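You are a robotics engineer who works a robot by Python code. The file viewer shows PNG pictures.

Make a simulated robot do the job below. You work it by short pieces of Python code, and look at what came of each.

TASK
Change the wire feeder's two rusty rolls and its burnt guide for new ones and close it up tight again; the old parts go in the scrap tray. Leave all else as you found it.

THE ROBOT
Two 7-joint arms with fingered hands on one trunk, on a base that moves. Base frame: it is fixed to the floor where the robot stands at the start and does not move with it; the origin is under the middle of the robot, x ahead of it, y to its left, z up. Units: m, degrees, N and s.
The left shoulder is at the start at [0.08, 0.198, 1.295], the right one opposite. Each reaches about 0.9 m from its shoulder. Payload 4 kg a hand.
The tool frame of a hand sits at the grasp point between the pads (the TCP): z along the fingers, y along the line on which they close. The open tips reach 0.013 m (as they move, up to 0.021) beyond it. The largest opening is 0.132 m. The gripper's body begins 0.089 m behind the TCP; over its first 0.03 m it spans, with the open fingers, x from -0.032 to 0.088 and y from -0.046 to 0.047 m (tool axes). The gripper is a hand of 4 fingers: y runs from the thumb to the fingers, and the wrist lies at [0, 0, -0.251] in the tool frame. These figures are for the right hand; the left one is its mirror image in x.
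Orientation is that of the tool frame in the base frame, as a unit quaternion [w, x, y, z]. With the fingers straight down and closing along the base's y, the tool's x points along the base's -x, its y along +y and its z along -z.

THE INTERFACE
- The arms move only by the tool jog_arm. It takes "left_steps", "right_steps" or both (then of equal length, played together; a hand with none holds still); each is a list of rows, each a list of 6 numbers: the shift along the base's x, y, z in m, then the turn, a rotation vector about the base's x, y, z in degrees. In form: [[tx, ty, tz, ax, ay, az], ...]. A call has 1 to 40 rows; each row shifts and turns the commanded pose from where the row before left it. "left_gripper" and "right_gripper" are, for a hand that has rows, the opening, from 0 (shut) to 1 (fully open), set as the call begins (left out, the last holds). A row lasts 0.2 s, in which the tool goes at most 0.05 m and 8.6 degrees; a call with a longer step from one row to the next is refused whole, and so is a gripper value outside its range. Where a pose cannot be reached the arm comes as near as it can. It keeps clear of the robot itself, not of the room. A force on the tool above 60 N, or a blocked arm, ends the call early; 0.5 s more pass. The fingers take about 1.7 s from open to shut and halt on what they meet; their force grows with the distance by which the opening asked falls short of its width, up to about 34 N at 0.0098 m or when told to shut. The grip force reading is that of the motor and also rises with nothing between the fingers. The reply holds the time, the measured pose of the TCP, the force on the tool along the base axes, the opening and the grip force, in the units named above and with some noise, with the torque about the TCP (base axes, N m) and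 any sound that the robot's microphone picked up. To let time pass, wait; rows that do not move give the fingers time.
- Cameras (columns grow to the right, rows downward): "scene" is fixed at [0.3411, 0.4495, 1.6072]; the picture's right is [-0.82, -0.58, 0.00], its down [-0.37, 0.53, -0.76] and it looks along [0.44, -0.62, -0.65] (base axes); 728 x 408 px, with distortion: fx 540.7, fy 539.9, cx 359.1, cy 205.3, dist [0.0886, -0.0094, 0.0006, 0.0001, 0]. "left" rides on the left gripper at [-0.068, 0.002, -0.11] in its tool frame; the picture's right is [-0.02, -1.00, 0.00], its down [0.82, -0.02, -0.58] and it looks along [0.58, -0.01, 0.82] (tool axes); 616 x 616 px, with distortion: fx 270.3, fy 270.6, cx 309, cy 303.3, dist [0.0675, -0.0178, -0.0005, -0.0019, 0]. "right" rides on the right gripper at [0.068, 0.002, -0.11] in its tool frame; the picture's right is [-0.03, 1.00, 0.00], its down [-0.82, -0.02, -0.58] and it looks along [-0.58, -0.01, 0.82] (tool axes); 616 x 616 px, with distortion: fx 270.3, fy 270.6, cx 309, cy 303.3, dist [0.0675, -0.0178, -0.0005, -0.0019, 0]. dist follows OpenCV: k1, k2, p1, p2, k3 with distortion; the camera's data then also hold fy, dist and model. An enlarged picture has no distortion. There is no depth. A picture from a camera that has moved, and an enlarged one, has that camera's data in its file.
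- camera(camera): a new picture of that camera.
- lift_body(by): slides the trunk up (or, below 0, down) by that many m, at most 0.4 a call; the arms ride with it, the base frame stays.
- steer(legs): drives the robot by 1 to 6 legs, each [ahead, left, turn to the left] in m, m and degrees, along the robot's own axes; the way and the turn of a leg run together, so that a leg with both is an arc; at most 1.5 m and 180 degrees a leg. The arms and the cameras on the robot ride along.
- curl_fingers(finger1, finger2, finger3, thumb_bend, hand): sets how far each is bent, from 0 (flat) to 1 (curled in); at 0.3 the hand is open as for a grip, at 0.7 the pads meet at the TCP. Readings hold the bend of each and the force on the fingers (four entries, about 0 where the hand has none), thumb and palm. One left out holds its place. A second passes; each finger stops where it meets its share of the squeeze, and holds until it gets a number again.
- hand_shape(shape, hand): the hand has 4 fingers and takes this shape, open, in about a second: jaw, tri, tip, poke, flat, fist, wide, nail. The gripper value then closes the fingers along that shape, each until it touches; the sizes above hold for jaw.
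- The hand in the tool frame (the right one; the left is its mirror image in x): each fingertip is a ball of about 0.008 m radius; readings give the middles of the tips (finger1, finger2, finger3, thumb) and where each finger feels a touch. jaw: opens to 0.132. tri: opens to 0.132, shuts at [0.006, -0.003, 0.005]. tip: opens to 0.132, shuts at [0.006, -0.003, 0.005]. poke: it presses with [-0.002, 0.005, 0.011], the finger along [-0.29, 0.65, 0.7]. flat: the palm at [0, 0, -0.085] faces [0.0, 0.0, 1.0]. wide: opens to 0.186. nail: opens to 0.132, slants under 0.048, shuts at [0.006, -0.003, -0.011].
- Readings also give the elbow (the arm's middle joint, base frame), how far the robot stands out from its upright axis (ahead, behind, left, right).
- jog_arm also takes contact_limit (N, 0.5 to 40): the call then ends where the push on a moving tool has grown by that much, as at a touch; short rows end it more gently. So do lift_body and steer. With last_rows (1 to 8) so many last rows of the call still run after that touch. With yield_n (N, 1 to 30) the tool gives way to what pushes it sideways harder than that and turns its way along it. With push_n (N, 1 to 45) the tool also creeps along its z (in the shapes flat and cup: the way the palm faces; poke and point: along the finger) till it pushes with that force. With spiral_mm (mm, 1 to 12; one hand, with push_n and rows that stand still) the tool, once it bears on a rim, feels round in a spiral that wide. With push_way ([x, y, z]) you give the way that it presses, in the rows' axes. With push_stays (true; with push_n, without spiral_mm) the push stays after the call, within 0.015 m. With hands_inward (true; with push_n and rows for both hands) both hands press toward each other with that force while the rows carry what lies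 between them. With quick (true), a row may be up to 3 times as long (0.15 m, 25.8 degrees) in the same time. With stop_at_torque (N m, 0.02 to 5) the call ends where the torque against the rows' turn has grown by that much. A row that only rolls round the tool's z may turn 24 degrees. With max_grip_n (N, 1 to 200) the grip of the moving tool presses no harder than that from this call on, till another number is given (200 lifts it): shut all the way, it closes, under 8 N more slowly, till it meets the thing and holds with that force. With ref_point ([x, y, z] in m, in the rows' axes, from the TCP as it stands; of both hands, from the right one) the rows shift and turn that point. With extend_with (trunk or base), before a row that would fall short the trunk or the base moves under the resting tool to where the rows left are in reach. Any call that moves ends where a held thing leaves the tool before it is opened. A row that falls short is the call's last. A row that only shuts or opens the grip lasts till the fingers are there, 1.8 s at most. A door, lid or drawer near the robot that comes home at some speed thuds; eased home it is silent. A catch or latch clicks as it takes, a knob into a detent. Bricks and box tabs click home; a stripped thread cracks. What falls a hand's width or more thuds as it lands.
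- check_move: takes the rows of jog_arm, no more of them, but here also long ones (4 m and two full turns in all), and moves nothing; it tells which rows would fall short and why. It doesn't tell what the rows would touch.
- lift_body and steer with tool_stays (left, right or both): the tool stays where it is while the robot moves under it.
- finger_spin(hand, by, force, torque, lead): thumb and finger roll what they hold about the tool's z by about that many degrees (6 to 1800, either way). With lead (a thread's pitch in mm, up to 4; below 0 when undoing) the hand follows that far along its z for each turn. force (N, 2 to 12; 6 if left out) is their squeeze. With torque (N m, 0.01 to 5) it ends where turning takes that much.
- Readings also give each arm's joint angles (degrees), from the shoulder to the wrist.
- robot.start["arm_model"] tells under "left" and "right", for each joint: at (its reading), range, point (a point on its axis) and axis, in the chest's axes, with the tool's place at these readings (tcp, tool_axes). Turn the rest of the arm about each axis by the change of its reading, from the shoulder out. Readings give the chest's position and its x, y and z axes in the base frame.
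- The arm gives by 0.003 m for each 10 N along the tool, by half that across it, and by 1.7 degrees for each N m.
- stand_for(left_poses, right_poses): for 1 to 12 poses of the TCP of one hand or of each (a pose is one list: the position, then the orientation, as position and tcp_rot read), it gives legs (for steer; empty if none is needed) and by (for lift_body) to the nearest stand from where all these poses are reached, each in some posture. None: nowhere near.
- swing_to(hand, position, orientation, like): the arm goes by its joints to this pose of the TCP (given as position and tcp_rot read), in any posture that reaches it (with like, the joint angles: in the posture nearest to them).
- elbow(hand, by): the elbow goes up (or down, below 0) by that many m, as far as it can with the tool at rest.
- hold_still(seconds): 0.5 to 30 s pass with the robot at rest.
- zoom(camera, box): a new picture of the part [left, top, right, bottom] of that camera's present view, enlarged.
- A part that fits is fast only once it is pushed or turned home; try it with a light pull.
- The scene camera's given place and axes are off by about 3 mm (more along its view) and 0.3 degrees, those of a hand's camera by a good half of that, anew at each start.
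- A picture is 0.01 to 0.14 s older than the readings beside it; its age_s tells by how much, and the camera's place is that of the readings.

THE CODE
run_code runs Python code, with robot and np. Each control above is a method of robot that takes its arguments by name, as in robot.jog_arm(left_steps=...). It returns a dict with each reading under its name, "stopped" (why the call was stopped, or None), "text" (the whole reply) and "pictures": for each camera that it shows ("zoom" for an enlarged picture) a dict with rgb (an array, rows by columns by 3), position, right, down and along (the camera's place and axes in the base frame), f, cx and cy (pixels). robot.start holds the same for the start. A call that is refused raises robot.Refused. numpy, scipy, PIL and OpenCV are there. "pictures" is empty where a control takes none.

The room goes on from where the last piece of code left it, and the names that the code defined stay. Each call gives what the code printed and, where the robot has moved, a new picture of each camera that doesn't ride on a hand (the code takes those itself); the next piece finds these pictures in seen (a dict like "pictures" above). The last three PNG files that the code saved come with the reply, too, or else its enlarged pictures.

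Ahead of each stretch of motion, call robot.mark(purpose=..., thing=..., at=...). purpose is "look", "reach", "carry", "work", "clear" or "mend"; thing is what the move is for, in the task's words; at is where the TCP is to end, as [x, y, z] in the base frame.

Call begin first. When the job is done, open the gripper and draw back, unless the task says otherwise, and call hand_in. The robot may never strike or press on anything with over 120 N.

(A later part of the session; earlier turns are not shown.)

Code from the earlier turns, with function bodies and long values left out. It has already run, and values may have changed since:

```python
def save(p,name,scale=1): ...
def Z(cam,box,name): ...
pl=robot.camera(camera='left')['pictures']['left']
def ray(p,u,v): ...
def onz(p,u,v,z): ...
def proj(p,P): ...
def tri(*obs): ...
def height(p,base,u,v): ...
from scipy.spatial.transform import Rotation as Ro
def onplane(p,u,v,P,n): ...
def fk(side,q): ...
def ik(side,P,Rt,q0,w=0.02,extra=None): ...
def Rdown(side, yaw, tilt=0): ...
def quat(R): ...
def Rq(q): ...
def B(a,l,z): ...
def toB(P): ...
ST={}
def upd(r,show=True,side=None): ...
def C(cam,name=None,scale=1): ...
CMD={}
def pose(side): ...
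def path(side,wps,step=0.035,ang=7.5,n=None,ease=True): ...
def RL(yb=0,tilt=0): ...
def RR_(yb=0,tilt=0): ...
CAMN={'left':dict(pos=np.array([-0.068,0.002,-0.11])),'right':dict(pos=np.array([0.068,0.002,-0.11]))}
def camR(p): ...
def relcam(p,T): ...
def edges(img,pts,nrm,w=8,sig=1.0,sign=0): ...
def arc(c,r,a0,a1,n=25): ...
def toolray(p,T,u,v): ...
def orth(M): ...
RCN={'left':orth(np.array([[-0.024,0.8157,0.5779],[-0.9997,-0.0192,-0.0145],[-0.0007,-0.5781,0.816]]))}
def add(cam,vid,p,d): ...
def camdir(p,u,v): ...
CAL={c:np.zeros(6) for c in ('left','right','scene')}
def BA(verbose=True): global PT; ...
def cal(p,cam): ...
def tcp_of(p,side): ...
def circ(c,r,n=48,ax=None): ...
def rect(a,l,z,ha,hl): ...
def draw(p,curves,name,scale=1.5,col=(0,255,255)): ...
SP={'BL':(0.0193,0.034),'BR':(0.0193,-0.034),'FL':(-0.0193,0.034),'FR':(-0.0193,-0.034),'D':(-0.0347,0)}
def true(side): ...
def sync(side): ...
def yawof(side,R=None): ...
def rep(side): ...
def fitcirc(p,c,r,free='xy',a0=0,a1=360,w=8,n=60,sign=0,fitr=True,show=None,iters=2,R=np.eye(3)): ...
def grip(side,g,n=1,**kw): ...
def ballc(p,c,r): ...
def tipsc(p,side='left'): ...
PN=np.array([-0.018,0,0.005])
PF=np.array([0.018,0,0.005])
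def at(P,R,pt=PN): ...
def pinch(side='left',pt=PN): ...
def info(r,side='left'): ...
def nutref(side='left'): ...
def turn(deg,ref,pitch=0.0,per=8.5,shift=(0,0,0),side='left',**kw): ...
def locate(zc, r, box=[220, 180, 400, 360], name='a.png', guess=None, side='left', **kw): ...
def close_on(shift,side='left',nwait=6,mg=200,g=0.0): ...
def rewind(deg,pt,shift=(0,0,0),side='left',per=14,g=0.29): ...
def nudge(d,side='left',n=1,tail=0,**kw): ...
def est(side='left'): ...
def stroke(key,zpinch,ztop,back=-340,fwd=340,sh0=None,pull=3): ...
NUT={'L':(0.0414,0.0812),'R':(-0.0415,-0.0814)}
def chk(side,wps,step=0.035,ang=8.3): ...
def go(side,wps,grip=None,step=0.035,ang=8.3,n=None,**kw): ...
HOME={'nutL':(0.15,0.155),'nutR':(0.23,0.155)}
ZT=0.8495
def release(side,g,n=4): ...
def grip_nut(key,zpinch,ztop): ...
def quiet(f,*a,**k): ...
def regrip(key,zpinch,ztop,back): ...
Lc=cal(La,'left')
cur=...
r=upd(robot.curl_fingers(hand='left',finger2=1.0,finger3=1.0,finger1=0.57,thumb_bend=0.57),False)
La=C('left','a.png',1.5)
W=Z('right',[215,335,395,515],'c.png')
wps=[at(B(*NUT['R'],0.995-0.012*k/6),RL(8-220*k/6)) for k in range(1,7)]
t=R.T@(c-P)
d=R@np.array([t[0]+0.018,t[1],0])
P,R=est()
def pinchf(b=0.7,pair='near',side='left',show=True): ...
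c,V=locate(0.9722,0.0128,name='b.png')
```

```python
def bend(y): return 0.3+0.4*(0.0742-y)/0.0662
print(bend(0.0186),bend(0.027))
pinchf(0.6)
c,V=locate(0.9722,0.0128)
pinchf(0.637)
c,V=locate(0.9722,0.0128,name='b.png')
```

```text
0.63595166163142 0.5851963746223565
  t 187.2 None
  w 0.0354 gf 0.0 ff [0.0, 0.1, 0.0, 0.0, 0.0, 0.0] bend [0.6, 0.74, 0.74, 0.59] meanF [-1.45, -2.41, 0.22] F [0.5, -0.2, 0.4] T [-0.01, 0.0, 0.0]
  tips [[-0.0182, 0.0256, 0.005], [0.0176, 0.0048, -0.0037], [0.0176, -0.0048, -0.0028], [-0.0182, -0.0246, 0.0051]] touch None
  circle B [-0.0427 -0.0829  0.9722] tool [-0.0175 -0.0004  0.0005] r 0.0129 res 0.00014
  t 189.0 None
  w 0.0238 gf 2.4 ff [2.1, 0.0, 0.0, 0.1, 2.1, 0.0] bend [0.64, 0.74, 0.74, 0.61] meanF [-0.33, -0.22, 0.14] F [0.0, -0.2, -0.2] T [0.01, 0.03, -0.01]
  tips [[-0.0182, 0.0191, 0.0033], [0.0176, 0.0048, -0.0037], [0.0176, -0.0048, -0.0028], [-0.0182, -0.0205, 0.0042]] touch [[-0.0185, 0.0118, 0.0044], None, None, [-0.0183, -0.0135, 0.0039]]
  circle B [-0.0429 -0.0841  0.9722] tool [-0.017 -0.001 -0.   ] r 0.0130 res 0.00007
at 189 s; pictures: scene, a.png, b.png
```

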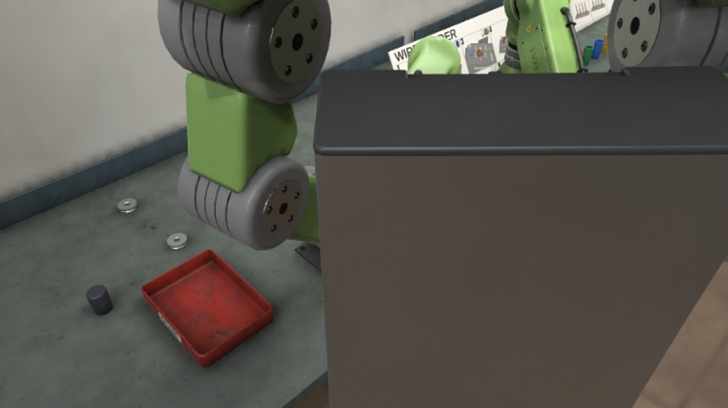

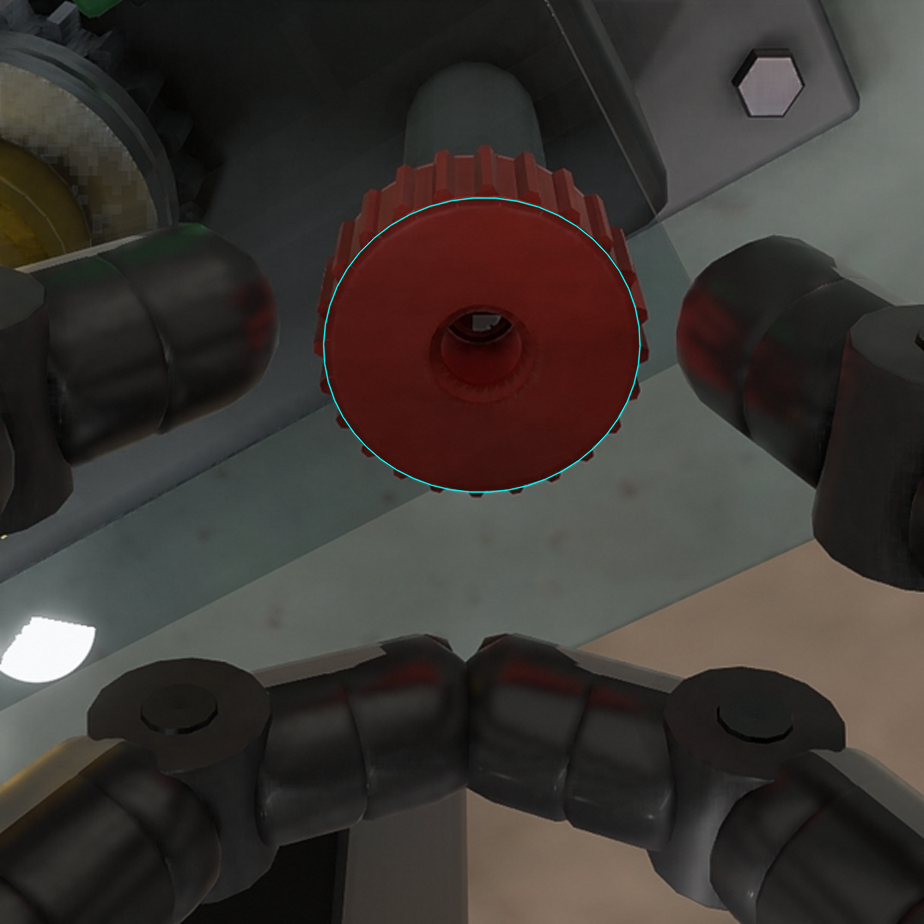

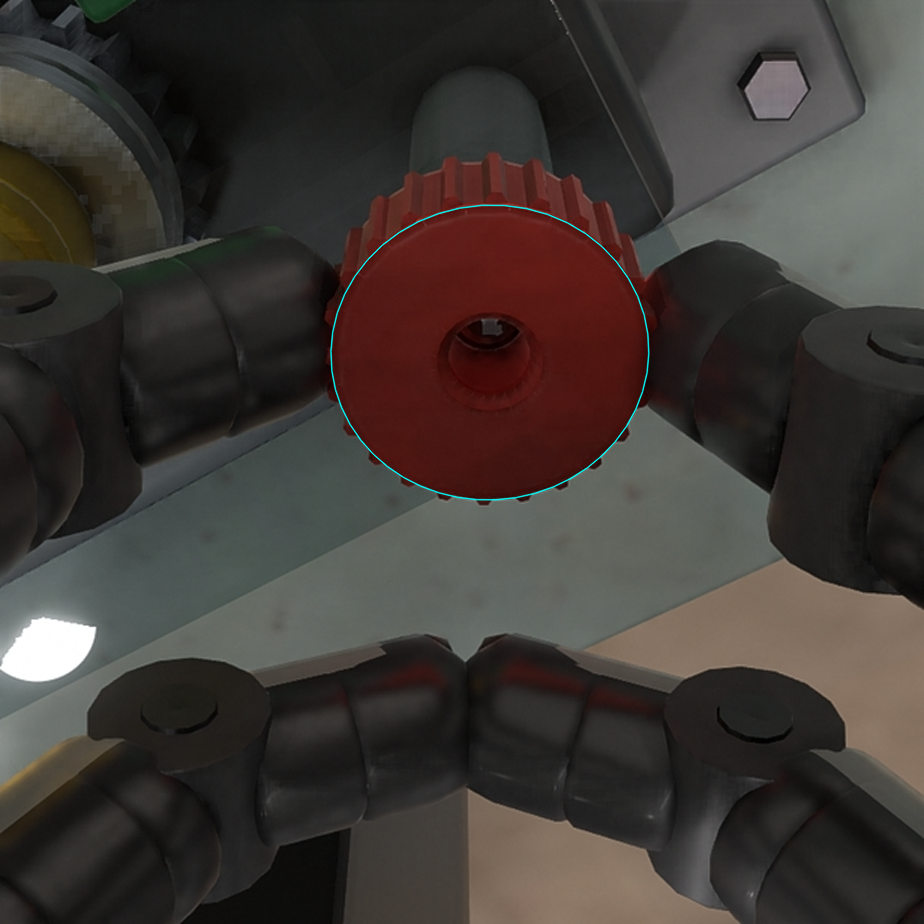

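```python
pinchf(0.657)
c,V=locate(0.9722,0.0128,name='b.png')
```

```text
t 190.0 None
  w 0.0224 gf 7.4 ff [7.8, 0.1, 0.0, 0.1, 6.6, 0.1] bend [0.64, 0.74, 0.74, 0.65] meanF [-0.01, 0.51, 2.39] F [-0.3, 0.9, 3.2] T [-0.07, -0.05, 0.04]
  tips [[-0.0183, 0.0168, 0.0073], [0.0176, 0.0048, -0.0037], [0.0176, -0.0048, -0.0028], [-0.0177, -0.0198, 0.0072]] touch [[-0.0195, 0.0117, 0.0074], None, None, [-0.0181, -0.0143, 0.0071]]
  circle B [-0.042  -0.0842  0.9722] tool [-0.0167 -0.0014  0.0021] r 0.0130 res 0.00009
at 190 s; pictures: scene, b.png
```

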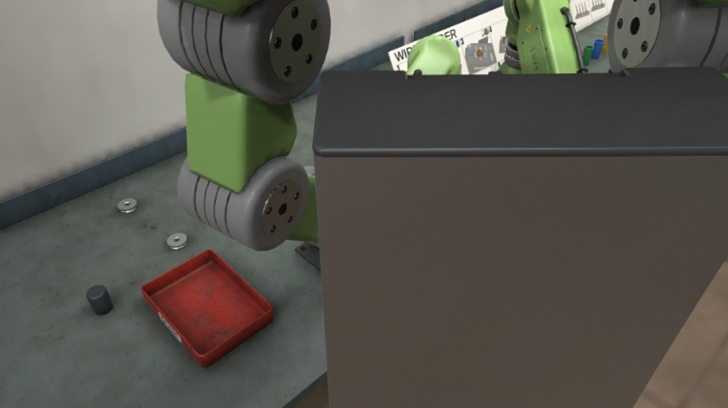

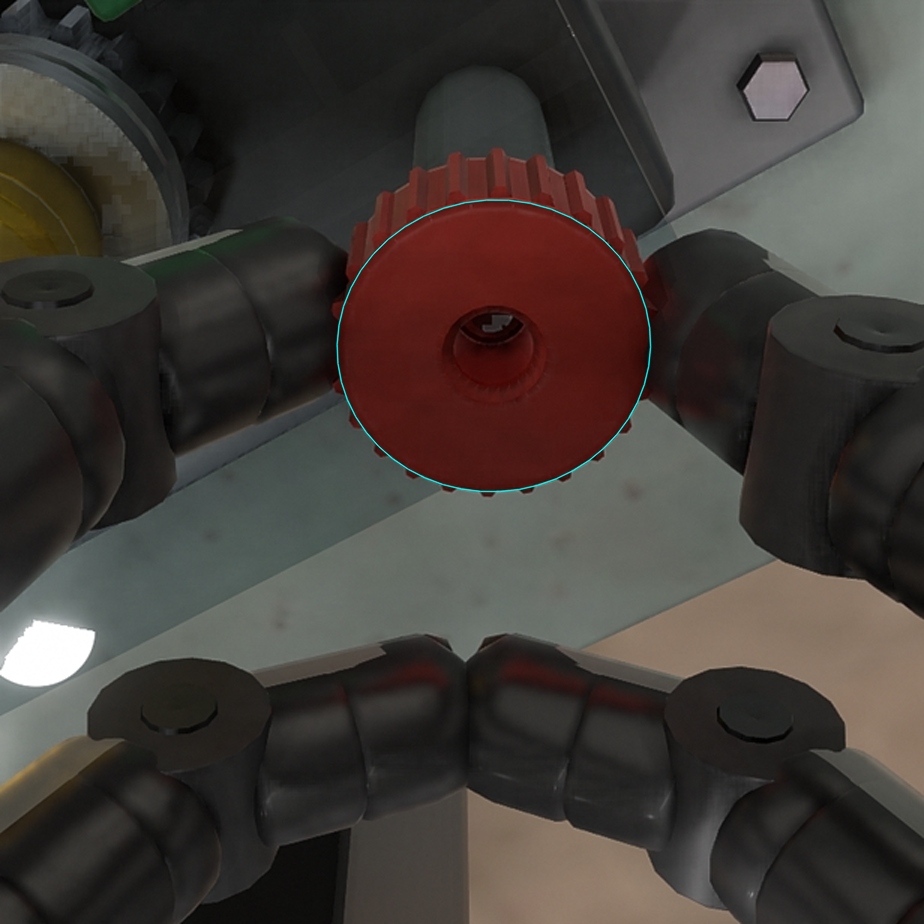

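```python
robot.mark(purpose='work',thing='right cover nut',at=list(B(*NUT['R'],0.975)))
r=turn(340,np.array([-0.0172,-0.0013,0.005]),0.0,push_n=2,push_way=[0,0,1])
Z('left',[220,180,400,360],'a.png'); W=Z('right',[275,335,355,415],'c.png')
```

```text
t 198.4 stopped: None base [0.4872, 0.08, -54.4] chest z 1.4165
  left pos [ 0.7084 -0.2512  0.9786] B [-0.0517 -0.0677  0.9786] zax [-0.0044  0.012  -0.9999] F [2.1, -1.3, -2.0] T [0.02, 0.02, 0.04] w 0.0225 gf 5.6 q [-33.5, -33.0, 96.3, 32.9, 40.8, -119.4, 156.3]
  >> ["left joints allow a turn about the tool's z of: [360.0, -10.0]", 'stops so far: 1, the hardest at 65 N']
  w 0.0225 gf 5.6 ff [7.1, 0.1, 0.1, 0.1, 5.1, 0.0] bend [0.64, 0.74, 0.74, 0.65] meanF None F [2.1, -1.3, -2.0] T [0.02, 0.02, 0.04]
  tips [[-0.0179, 0.0182, 0.0074], [0.0176, 0.0048, -0.0037], [0.0176, -0.0048, -0.0028], [-0.0177, -0.0198, 0.0072]] touch [[-0.0181, 0.0122, 0.0081], None, None, [-0.0185, -0.0132, 0.0071]]
  ref at [-0.0435 -0.0828  0.9721] yaw 128.51716781001733
at 198 s; pictures: scene, a.png, c.png
```

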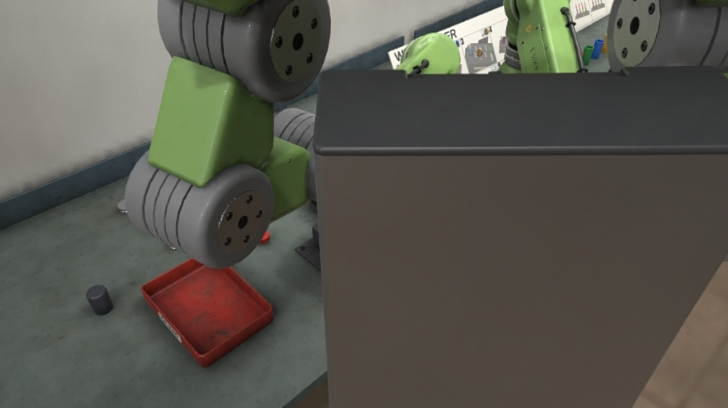

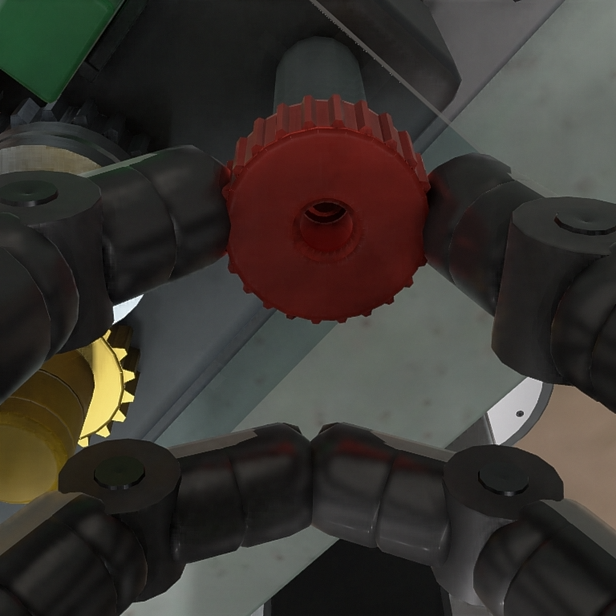

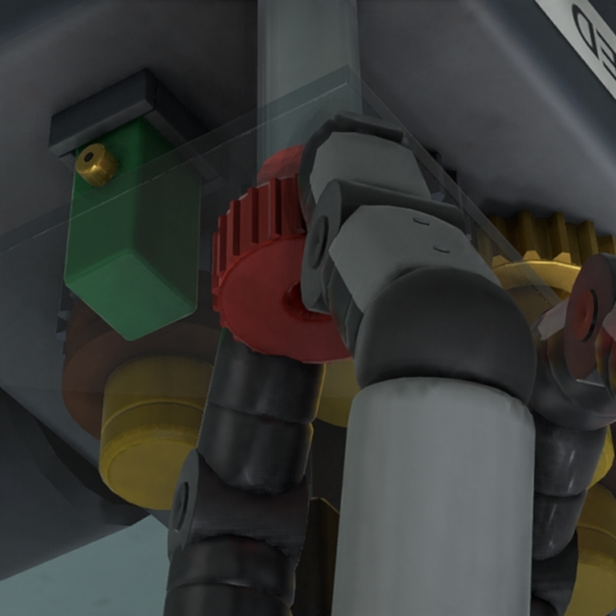

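```python
def rewind2(deg,center,per=14,side='left'):
    pinchf(0.583,show=False)
    P,R=est(); sh=np.array(center)-(P+R@PN); assert np.linalg.norm(sh)<0.009,sh
    n=int(np.ceil(abs(deg)/per))+1; w=np.ones(n); w[0]=w[-1]=0.5; w/=w.sum()
    dz=np.zeros(n); dz[-3:]=sh[2]/3; sh=sh*[1,1,0]
    rows=[[float(sh[0]*k),float(sh[1]*k),float(z),0,0,float(deg*k)] for k,z in zip(w,dz)]+[[0]*6]
    r=upd(robot.jog_arm(left_steps=rows,ref_point=list(map(float,R@PN)),quick=True,contact_limit=6),False); sync(side)
    assert not r['stopped'],r['stopped']
    return r
def grip_nut2(key,zpinch,ztop,b=0.662):
    ctr=B(*NUT[key],zpinch)
    c,V=quiet(locate,ztop,0.0128); P,R=tcp_of(V,'left'); t=R.T@(c-P)
    P,R=est(); t2=R.T@(ctr-P)
    d=np.array([(2*t[0]+t2[0])/3+0.018,t[1],t2[2]-0.005]); print('  off',d)
    assert np.linalg.norm(d)<0.006
    if np.abs(d).max()>0.0016: quiet(nudge,R@d*0.8,contact_limit=6)
    pinchf(b,show=False)
    c,V=quiet(locate,ztop,0.0128); P,R=tcp_of(V,'left'); t=R.T@(c-P)
    ref=nutref(); P,R=est(); ref[0]=np.clip((2*t[0]+(R.T@(ctr-P))[0])/3,-0.02,-0.016); ref[1]=(ref[1]+t[1])/2
    print('  ref',ref,'ff',ST['left_finger forces'],'F',ST['left_ft_force'])
    return ref
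for k in range(2,7):
    zt_=0.9712+0.00094*k; zp=zt_-0.0048
    rewind2(-340,B(*NUT['R'],zp))
    ref=grip_nut2('R',zp,zt_)
    r=quiet(turn,340,ref,0.0,push_n=2,push_way=[0,0,1])
    p=toB(pinch()); print(k,'t',r['time'],'pinch',p,'F',r['left_ft_force'],'ff',r['left_finger forces'],'q7',r['left_joint angles'][6],r['stopped'],'yaw',yawof('left'))
    if r['stopped'] or p[2]>zp+0.008 or r['left_finger forces'][0]<2 or np.linalg.norm(r['left_ft_force'])>12: break
Z('left',[220,180,400,360],'b.png'); W=Z('right',[275,335,355,415],'c.png')
```

```text
off [ 0.0007 -0.0002  0.0008]
  ref [-0.0169  0.0014  0.005 ] ff [12.4, 0.0, 0.1, 0.1, 17.1, 0.0] F [-2.7, -4.0, -0.3]
2 t 214.7 pinch [-0.0435 -0.0872  0.971 ] F [-2.8, -5.4, -3.1] ff [11.4, 0.0, 0.1, 0.1, 17.0, 0.0] q7 157.5 None yaw 128.13608493157614
  off [ 0.0006 -0.0001  0.0006]
  ref [-0.0182  0.0019  0.005 ] ff [12.5, 0.0, 0.1, 0.0, 16.9, 0.0] F [-3.4, -3.0, 0.6]
3 t 231.3 pinch [-0.0447 -0.0863  0.9702] F [-6.0, -2.7, -1.4] ff [11.1, 0.0, 0.0, 0.1, 16.9, 0.1] q7 159.1 None yaw 128.34785003540924
  off [ 0.0002  0.0003 -0.0006]
  ref [-0.0175  0.0015  0.005 ] ff [12.1, 0.1, 0.0, 0.1, 15.8, 0.1] F [-2.2, -3.8, 1.3]
4 t 247.7 pinch [-0.0437 -0.0845  0.9716] F [-1.6, 0.9, 0.3] ff [3.3, 0.0, 0.0, 0.0, 5.5, 0.0] q7 158.9 None yaw 128.36054997198187
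  off [-0.0004 -0.0001  0.0001]
  ref [-0.0186  0.002   0.005 ] ff [12.3, 0.0, 0.1, 0.1, 16.4, 0.0] F [-3.3, -3.5, 0.3]
5 t 264.1 pinch [-0.0436 -0.082   0.9903] F [-0.2, 0.2, 0.2] ff [13.8, 0.0, 0.1, 0.1, 13.9, 0.1] q7 162.4 None yaw 128.16129442366844
at 264 s; pictures: scene, a.png, b.png, c.png
```

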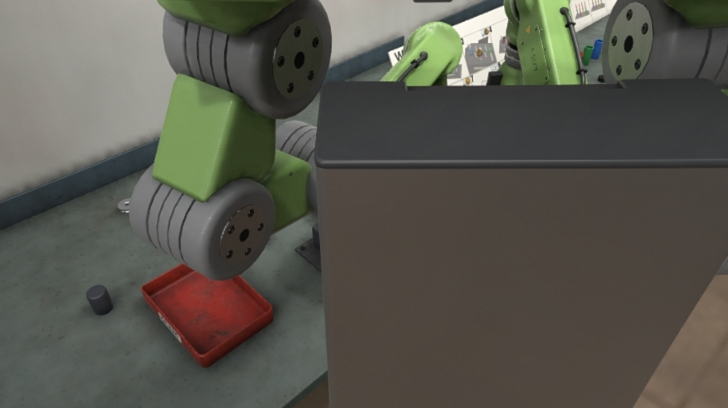

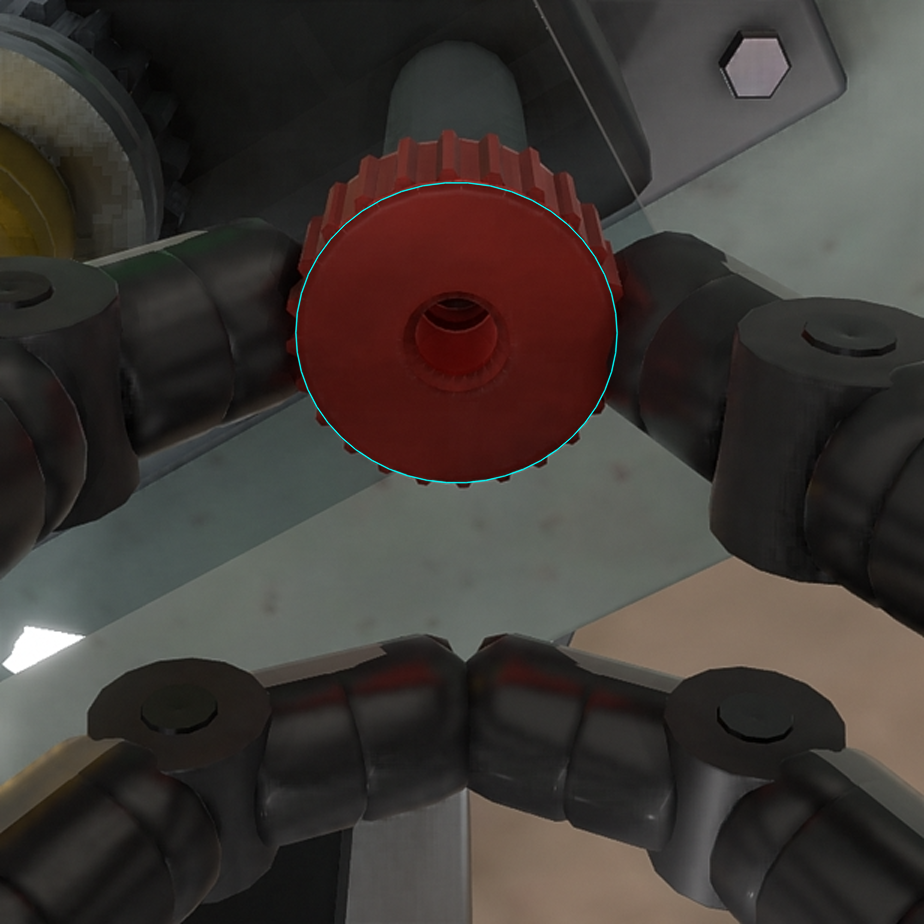

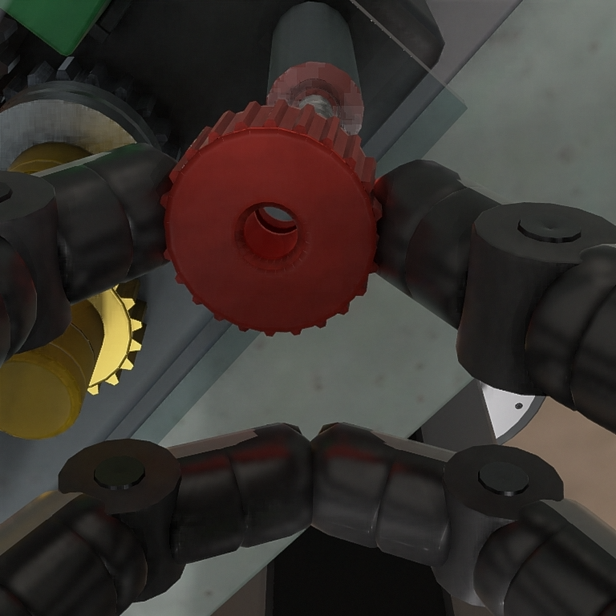

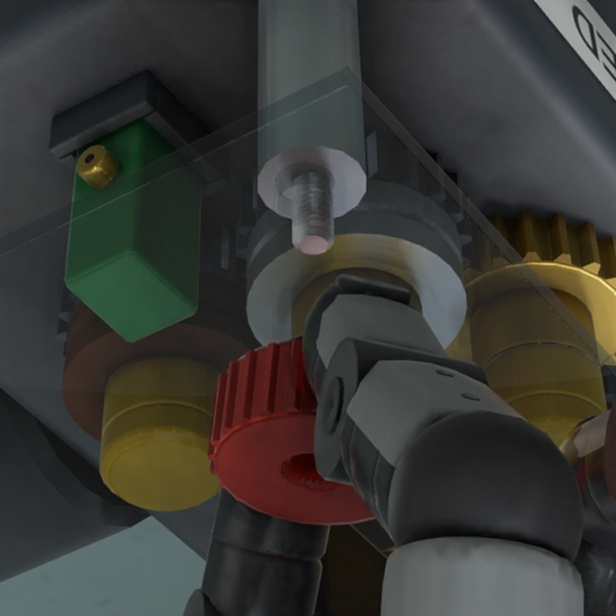

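```python
sync('left'); info(ST)
a,l=0.23,0.16
robot.mark(purpose='carry',thing='right cover nut',at=list(at(B(a,l,0.86),RL(0))[0]))
go('left',[at(B(-0.025,-0.078,1.005),RL(118)),at(B(0.09,-0.01,1.005),RL(65)),at(B(0.2,0.11,0.97),RL(20)),at(B(a,l,0.91),RL(0)),at(B(a,l,0.872),RL(0))])
r=nudge((0,0,-0.016),n=8,contact_limit=2); print(toB(pinch()))
Z('left',[220,180,400,360],'b.png');
```

```text
w 0.0213 gf 13.0 ff [13.8, 0.0, 0.1, 0.1, 13.9, 0.1] bend [0.6, 0.74, 0.74, 0.65] meanF None F [-0.2, 0.2, 0.2] T [-0.02, -0.03, 0.0]
  tips [[-0.0178, 0.0225, 0.007], [0.0176, 0.0048, -0.0037], [0.0176, -0.0048, -0.0028], [-0.0176, -0.0137, 0.0043]] touch [[-0.0192, 0.0177, 0.0074], None, None, [-0.0182, -0.0076, 0.0042]]
t 268.8 stopped: None base [0.4872, 0.08, -54.4] chest z 1.3847
  left pos [ 1.0452 -0.0816  0.8783] B [0.2481 0.1611 0.8783] zax [-0.0018  0.0022 -1.    ] F [-0.3, -0.1, 0.2] T [0.02, -0.01, 0.01] w 0.021 gf 13.4 q [23.4, -6.3, 40.0, 69.0, 46.2, -128.7, -23.4]
  >> ["left joints allow a turn about the tool's z of: [150.0, -200.0]", 'stops so far: 1, the hardest at 65 N']
t 270.9 stopped: stopped in row 8 (left hand): the force on the tool changed by as much as was asked; the commanded pose now lies on the row's line, as far along as the tool got base [0.4872, 0.08, -54.4] chest z 1.3847
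  left pos [ 1.0454 -0.0828  0.8684] B [0.2485 0.1599 0.8684] zax [-0.0018  0.0022 -1.    ] F [0.8, -0.3, 2.0] T [0.09, 0.01, 0.03] w 0.0225 gf 7.7 q [23.3, -6.1, 38.7, 68.8, 44.8, -126.6, -24.6]
  >> ["left joints allow a turn about the tool's z of: [150.0, -200.0]", 'stops so far: 1, the hardest at 65 N', "stopped in row 8 (left hand): the force on the tool changed by as much as was asked; the commanded pose now lies on the row's line, as far along as the tool got"]
[0.2284 0.1602 0.8624]
at 271 s; pictures: scene, b.png
```

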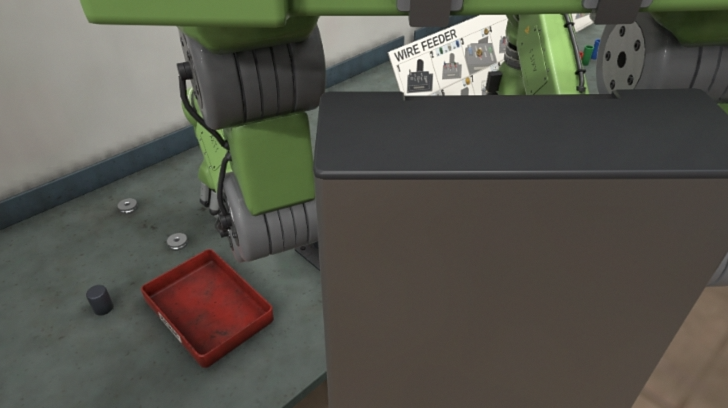

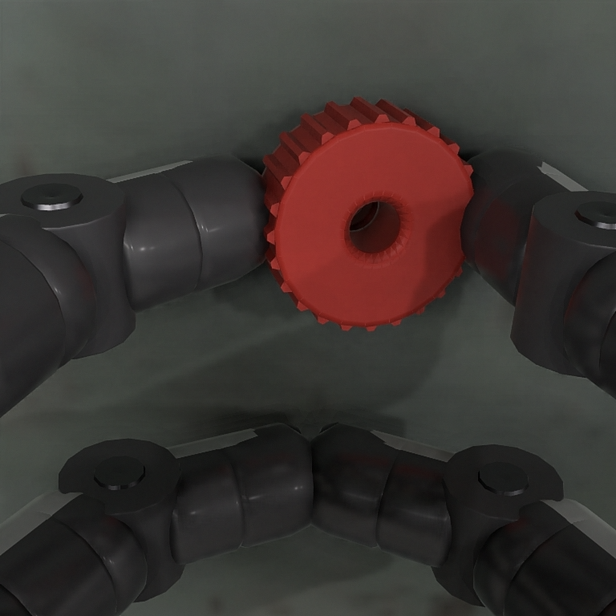

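```python
robot.mark(purpose='clear',thing='right cover nut',at=list(at(B(a,l,0.90),RL(0))[0]))
pinchf(0.565)
c,V=locate(ZT+0.016,0.0128,name='b.png',guess=B(0.229,0.164,0)); HOME['nutR']=tuple(toB(c)[:2])
C('left','a.png',1.5);
```

```text
t 272.0 None
  w 0.0486 gf 0.1 ff [0.0, 0.0, 0.0, 0.0, 0.0, 0.0] bend [0.56, 0.74, 0.74, 0.55] meanF [0.04, -0.17, 0.13] F [-1.0, -1.4, 0.3] T [0.01, 0.01, -0.01]
  tips [[-0.0186, 0.0316, 0.0048], [0.0176, 0.0048, -0.0037], [0.0176, -0.0048, -0.0028], [-0.0179, -0.0319, 0.0051]] touch None
  circle B [0.2285 0.1608 0.8655] tool [-0.0175  0.0012 -0.0004] r 0.0131 res 0.00022
at 272 s; pictures: scene, b.png, a.png
```

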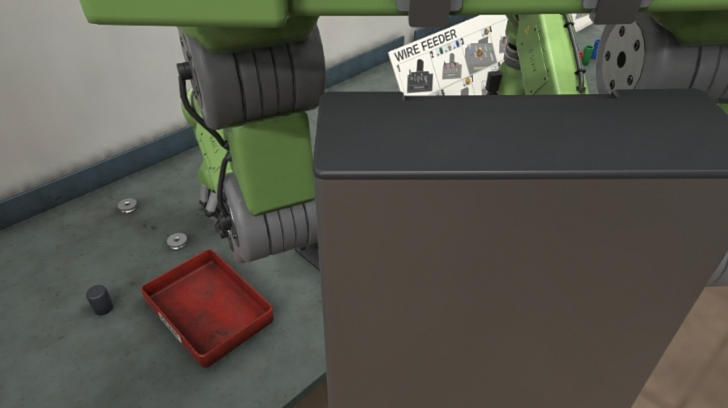

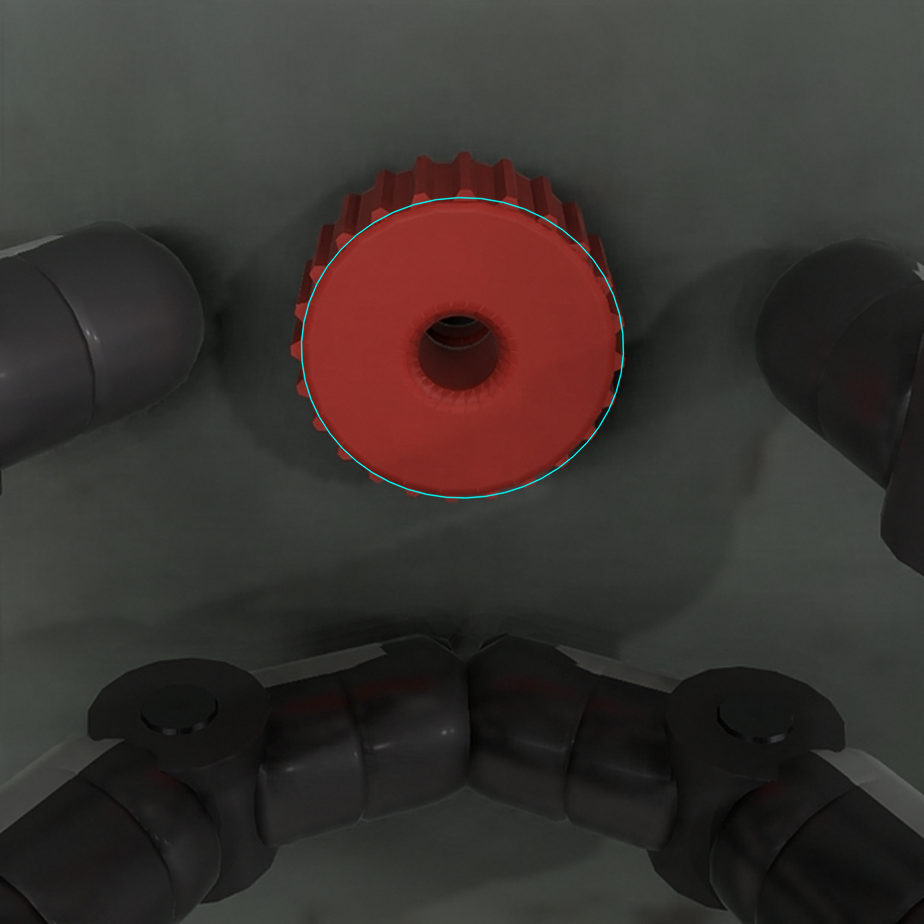

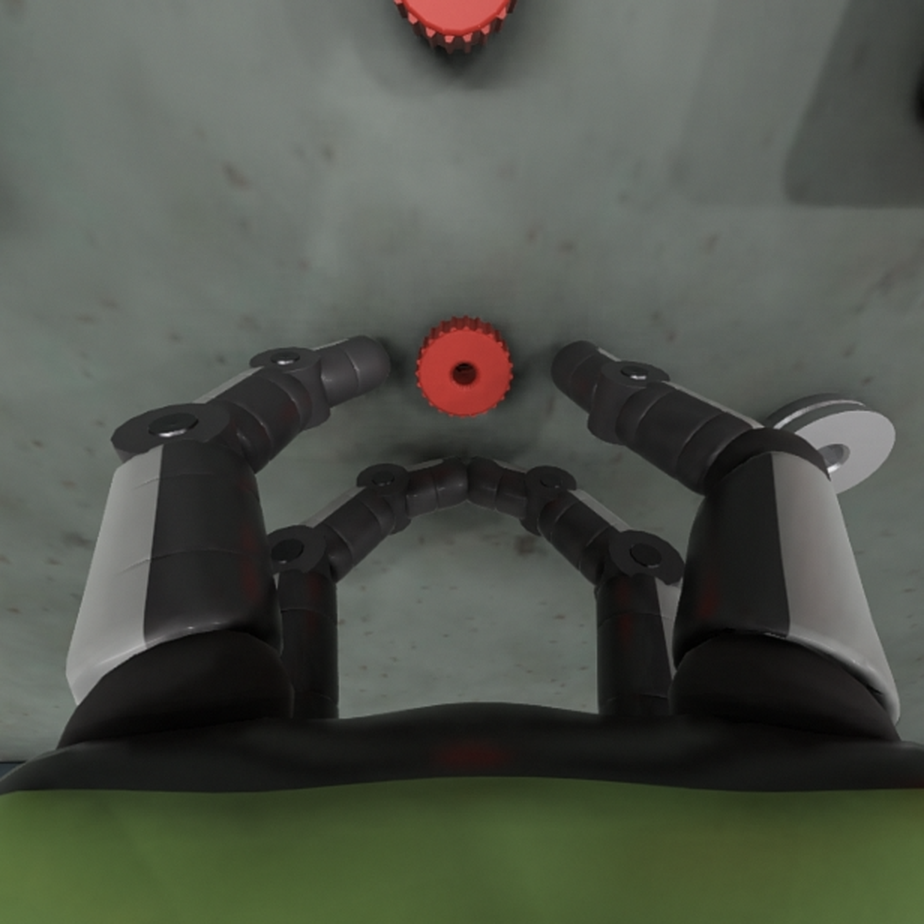

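```python
def tcam(side='left'):
    k=CAL[side]; R=RCN[side]; R2_=R@Ro.from_rotvec(k[3:]).as_matrix()
    return dict(position=CAMN[side]['pos']+R@k[:3],right=R2_[:,0],down=R2_[:,1],along=R2_[:,2],f=270.3,fy=270.6,cx=309.,cy=303.3,dist=pl['dist'])
TC=tcam()
def onx(u,v,x):
    o,d=ray(TC,u,v); return (o+d*(x-o[0])/d[0])[1:]
h=0.0098
for n,uv,x in [('32 DIP',(283/1.5,357/1.5),-0.018),('32 DIP',(633/1.5,374/1.5),-0.018),('32 PIP',(175/1.5,425/1.5),-0.019),('32 DIPf',(312/1.5,477/1.5),0.018),('32 DIPf',(618/1.5,483/1.5),0.018),
  ('17 DIP',(222,237),-0.018),('17 DIP',(395,247),-0.018),('17 PIP',(150,278),-0.019),('5 DIP',(267,314),0.018),('5 DIP',(361,317),0.018),('5 PIP',(216,365),0.017),('5 PIP',(414,369),0.017),
  ('ii DIP',(383/1.5,480/1.5),0.018),('ii DIP',(547/1.5,481/1.5),0.018),('ii PIP',(289/1.5,549/1.5),0.017),('ii PIP',(646/1.5,554/1.5),0.017),
  ('74 DIP',(108,241),-0.018),('74 DIP',(513,249),-0.018),('74 PIP',(78,291),-0.019)]:
    print(n,onx(*uv,x-h)*1000)
```

```text
32 DIP [ 43.1515 -16.2018]
32 DIP [-35.9365 -20.8091]
32 PIP [ 48.4796 -48.2413]
32 DIPf [ 43.9391 -14.7209]
32 DIPf [-43.4122 -14.8093]
17 DIP [ 32.4807 -14.2583]
17 DIP [-27.3463 -19.2092]
17 PIP [ 42.1835 -45.2975]
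5 DIP [ 19.5348 -11.1945]
5 DIP [-21.9043 -12.042 ]
5 PIP [ 32.9688 -41.5956]
5 PIP [-35.2325 -41.9615]
ii DIP [ 23.9354 -15.5342]
ii DIP [-23.0856 -14.5729]
ii PIP [ 40.5609 -42.0933]
ii PIP [-40.9546 -41.9151]
74 DIP [ 66.3351 -21.1851]
74 DIP [-66.3895 -19.6391]
74 PIP [ 54.7018 -51.967 ]
at 272 s; pictures: none, as the robot has not moved
```

```python
_ty=[5,17,32,74]
def finger_pts(y):
    if y=='ii': T,D,Pp=(5,-3),(23.5,-15),(40.7,-42)
    else:
        T=(y,5.); D=(np.interp(y,_ty,[20.7,32.5,43.6,66.4]),np.interp(y,_ty,[-11.6,-14,-15,-20])); Pp=(np.interp(y,_ty,[34,42,48.5,55]),np.interp(y,_ty,[-41.8,-45,-48,-52]))
    T,D,Pp,M=map(np.array,(T,D,Pp,(33.,-88.))); out=[]
    for A,B_,r0,r1,n in [(T,D,8,8.5,4),(D,Pp,9.8,9.5,5),(Pp,M,11.5,12,6)]:
        for k in range(n): out.append((*(A+(B_-A)*k/n),r0+(r1-r0)*k/n))
    return np.array(out)/1000
def hand_sph(pair,yp,yi):
    S=[]
    for x,y in ((-0.018,yp if pair=='near' else yi),(0.018,yi if pair=='near' else yp)):
        f=finger_pts(y)
        for s in (1,-1):
            k=np.ones(len(f)); 
            if x<0 and s<0: k[2:]=1.15
            S.append(np.column_stack([np.full(len(f),x),s*f[:,0],f[:,1],f[:,2]*k]))
    S.append(np.array([[x,y,z,0.022] for x in (-0.014,0.014) for y in (-0.026,0,0.026) for z in (-0.108,-0.125)]+[[-0.072,y,-0.122,0.022] for y in (-0.008,0.008)]+[[0,0,z,0.036] for z in (-0.15,-0.18,-0.21)]+[[0,0,-0.251,0.052]]))
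    return np.vstack(S)
def Rb(yaw,tilt): return Rdown('left',yaw,tilt)
def obstacles(skip=()):
    cyl={}; box={'body':(0,0,0.06,0.1,0.908),'table':(0,0,2,2,0.8495),'motor':(0.11,0,0.055,0.028,0.912)}
    for k,(a,l) in SP.items():
        cyl['gear'+k]=(a,l,0.0205,0.919); cyl['cap'+k]=(a,l,0.011,0.9465); cyl['sp'+k]=(a,l,0.005,0.944)
        if k!='D': cyl['roll'+k]=(a,l,0.018,0.931)
    for k,(a,l) in NUT.items(): cyl['post'+k]=(a,l,0.008,0.9525); cyl['stud'+k]=(a,l,0.003,0.965)
    for k,l in (('B',0.0697),('G',-0.0697),('C',0)):
        box['guide'+k]=(0,l,0.007,0.009,0.9442); box['noz'+k]=(0,l,0.003,0.0135,0.928); box['sock'+k]=(0,l,0.0105,0.0125,0.9145)
    return {k:v for k,v in cyl.items() if k not in skip},{k:v for k,v in box.items() if k not in skip}
def clear(S,Pb,R,pt,ob):
    X=(S[:,:3]-pt)@R.T+Pb; best=(1,'')
    for k,(a,l,r,z) in ob[0].items():
        dr=np.hypot(X[:,0]-a,X[:,1]-l)-r; dz=X[:,2]-z
        d=(np.hypot(np.maximum(dr,0),np.maximum(dz,0))+np.minimum(np.maximum(dr,dz),0)-S[:,3]).min()
        if d<best[0]: best=(d,k)
    for k,(a,l,ha,hl,z) in ob[1].items():
        q=np.column_stack([np.abs(X[:,0]-a)-ha,np.abs(X[:,1]-l)-hl,X[:,2]-z])
        d=(np.linalg.norm(np.maximum(q,0),axis=1)+np.minimum(q.max(1),0)-S[:,3]).min()
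        if d<best[0]: best=(d,k)
    return best
def search(Pb,yc,skip,idle,yaws=range(-180,180,5),tilts=(-50,-45,-40,-35,-30,-20,-10,0),op=4,top=3):
    ob=obstacles(skip); res=[]
    for t in tilts:
        pair='far' if t<=0 else 'near'; pt=PF if pair=='far' else PN
        if idle=='grip': Ss=[hand_sph(pair,yc+op,yc+op),hand_sph(pair,yc,(yc+5)/2),hand_sph(pair,yc-1,5)]
        else: Ss=[hand_sph(pair,yc+op,idle),hand_sph(pair,yc-1,idle)]
        S=np.vstack(Ss); rr=sorted([(clear(S,np.array(Pb),Rb(y,t),pt,ob),y) for y in yaws],reverse=True)
        pick=[]
        for (d,k),y in rr:
            if all(abs((y-y2+180)%360-180)>35 for _,_,y2 in pick): pick.append((round(d*1000,1),k,y))
            if len(pick)==top: break
        print('   tilt',t,[(float(a),b,c) for a,b,c in pick])
gone=('capFL','capBR','guideC','nozC')
print('cap FL'); search((*SP['FL'],0.940),18.5,('capFL','spFL','rollFL'),'grip')
print('cap BR'); search((*SP['BR'],0.940),18.5,('capBR','spBR','rollBR','capFL'),'grip')
print('guide'); search((0,0,0.938),16.5,gone,'grip',yaws=(0,90,180,-90),top=4)
for k in ('FL','BR'):
    for idle in ('grip','ii',74):
        print('roll',k,idle); search((*SP[k],0.9275),25.5,gone+('roll'+k,'gear'+k),idle,tilts=(-55,-45,-35,-25,-10))
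```

```text
cap FL
   tilt -50 [(-1.4, 'capBL', 105), (-1.4, 'capBL', -105), (-1.5, 'capBL', 40)]
   tilt -45 [(-0.1, 'guideB', 110), (-1.0, 'guideC', -110), (-1.0, 'guideC', 40)]
   tilt -40 [(0.1, 'capBL', 110), (0.1, 'capBL', -110), (-0.3, 'capBL', 45)]
   tilt -35 [(0.9, 'guideB', 115), (0.4, 'guideC', 45), (0.1, 'guideC', -115)]
   tilt -30 [(1.4, 'rollBL', 115), (0.9, 'guideC', -115), (0.5, 'capBL', 50)]
   tilt -20 [(0.1, 'guideB', -115), (-0.2, 'guideC', 5), (-1.0, 'capBL', 125)]
   tilt -10 [(-0.2, 'capD', 5), (-0.6, 'capBL', -60), (-5.9, 'guideC', 125)]
   tilt 0 [(0.5, 'capD', -55), (-0.6, 'capD', 5), (-10.0, 'guideB', -120)]
cap BR
   tilt -50 [(4.6, 'guideC', 0), (-1.2, 'guideG', 145), (-1.4, 'capFR', 75)]
   tilt -45 [(4.6, 'guideC', 0), (0.1, 'capFR', 140), (-0.1, 'guideG', -70)]
   tilt -40 [(4.6, 'guideC', 0), (0.4, 'guideG', 140), (0.1, 'capFR', -70)]
   tilt -35 [(4.6, 'guideC', 0), (1.3, 'capFR', 135), (0.9, 'guideG', -65)]
   tilt -30 [(3.5, 'capFR', 0), (1.9, 'guideG', 135), (1.4, 'rollFR', -65)]
   tilt -20 [(2.6, 'capFR', 130), (2.0, 'guideC', -180), (1.4, 'guideC', -130)]
   tilt -10 [(3.3, 'guideC', -180), (2.2, 'guideG', 130), (1.8, 'capFR', -125)]
   tilt 0 [(4.2, 'guideC', -180), (1.5, 'guideC', -125), (1.2, 'guideG', 130)]
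guide
   tilt -50 [(-7.9, 'capFR', 180), (-7.9, 'capBL', 0), (-9.2, 'capD', 90), (-9.2, 'capD', -90)]
   tilt -45 [(-6.9, 'capFR', 180), (-6.9, 'capBL', 0), (-9.6, 'capD', 90), (-9.6, 'capD', -90)]
   tilt -40 [(-5.9, 'capFR', 180), (-5.9, 'capBL', 0), (-9.4, 'capD', 90), (-9.4, 'capD', -90)]
   tilt -35 [(-5.0, 'capFR', 180), (-5.0, 'capBL', 0), (-8.9, 'capD', 90), (-8.9, 'capD', -90)]
   tilt -30 [(-4.2, 'capBL', 0), (-4.2, 'capFR', 180), (-8.4, 'capD', 90), (-8.4, 'capD', -90)]
   tilt -20 [(-2.2, 'capFR', 180), (-4.2, 'capD', 0), (-8.4, 'capD', 90), (-8.4, 'capD', -90)]
   tilt -10 [(-0.5, 'capFR', 180), (-10.2, 'capFR', 90), (-10.2, 'capD', 0), (-10.2, 'capBL', -90)]
   tilt 0 [(-1.3, 'capBL', 180), (-13.8, 'capD', 0), (-16.5, 'capFR', 90), (-16.5, 'capBL', -90)]
roll FL grip
   tilt -55 [(1.0, 'rollBL', 30), (-1.5, 'capFR', -130), (-9.2, 'guideB', 115)]
   tilt -45 [(-1.5, 'capD', 35), (-1.5, 'capBL', -130), (-8.8, 'rollBL', 115)]
   tilt -35 [(-6.2, 'capD', 5), (-6.4, 'capD', 50), (-6.4, 'capBL', -120)]
   tilt -25 [(-5.7, 'guideB', 0), (-7.7, 'guideB', -120), (-8.1, 'capD', 120)]
   tilt -10 [(-3.0, 'capD', 0), (-5.3, 'guideB', -55), (-7.0, 'capBL', 125)]
roll FL ii
   tilt -55 [(1.0, 'rollBL', 30), (-1.5, 'capFR', -130), (-9.2, 'guideB', 115)]
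   tilt -45 [(3.4, 'rollBL', 30), (1.4, 'rollBL', -135), (-8.8, 'rollBL', 115)]
   tilt -35 [(3.6, 'rollBL', -140), (3.5, 'capD', 25), (-8.7, 'guideB', 120)]
   tilt -25 [(1.1, 'gearD', 15), (-0.9, 'guideB', -140), (-5.8, 'rollBL', 55)]
   tilt -10 [(-1.0, 'capD', 5), (-4.5, 'rollBL', -55), (-5.4, 'guideB', 125)]
roll FL 74
   tilt -55 [(1.0, 'rollBL', 30), (-1.5, 'capFR', -130), (-9.2, 'guideB', 115)]
   tilt -45 [(1.4, 'rollBL', -135), (1.1, 'capFR', 30), (-8.8, 'rollBL', 115)]
   tilt -35 [(4.9, 'capFR', -145), (1.8, 'capFR', 35), (-8.7, 'guideB', 120)]
   tilt -25 [(5.0, 'sockC', -145), (1.6, 'rollBL', 40), (-5.7, 'guideB', 0)]
   tilt -10 [(5.0, 'sockC', -145), (-0.4, 'capD', 5), (-4.5, 'rollBL', -55)]
roll BR grip
   tilt -55 [(4.3, 'guideG', 0), (-1.5, 'capBL', 50), (-4.3, 'capFR', -140)]
   tilt -45 [(-0.9, 'capFR', 0), (-1.5, 'capFR', 50), (-2.2, 'capD', -160)]
   tilt -35 [(2.9, 'guideG', -160), (-6.0, 'capFR', 130), (-6.4, 'capFR', 60)]
   tilt -25 [(5.0, 'sockC', -155), (-4.7, 'nozG', 130), (-7.4, 'capFR', -60)]
   tilt -10 [(5.5, 'sockC', -170), (-3.2, 'rollBL', -130), (-4.7, 'nozG', 130)]
roll BR ii
   tilt -55 [(4.3, 'guideG', 0), (-1.5, 'capBL', 50), (-4.3, 'capFR', -140)]
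   tilt -45 [(4.3, 'guideG', 0), (1.4, 'rollFR', 45), (-2.2, 'capD', -160)]
   tilt -35 [(3.6, 'rollFR', 40), (2.9, 'guideG', -160), (1.0, 'capFR', 0)]
   tilt -25 [(5.0, 'sockC', -155), (-0.9, 'guideG', 40), (-4.5, 'capFR', 0)]
   tilt -10 [(5.5, 'sockC', -170), (-2.0, 'rollFR', -130), (-4.5, 'rollFR', 125)]
roll BR 74
   tilt -55 [(4.3, 'guideG', 0), (-1.5, 'capBL', 50), (-4.3, 'capFR', -140)]
   tilt -45 [(4.3, 'guideG', 0), (0.4, 'capD', 45), (-2.2, 'capD', -160)]
   tilt -35 [(2.1, 'capD', 25), (-1.7, 'capD', -145), (-4.1, 'capBL', -15)]
   tilt -25 [(3.9, 'rollFL', 20), (0.3, 'capD', -140), (-4.7, 'nozG', 130)]
   tilt -10 [(2.7, 'guideG', -175), (0.2, 'capD', 45), (-4.5, 'rollFR', 125)]
at 272 s; pictures: none, as the robot has not moved
```

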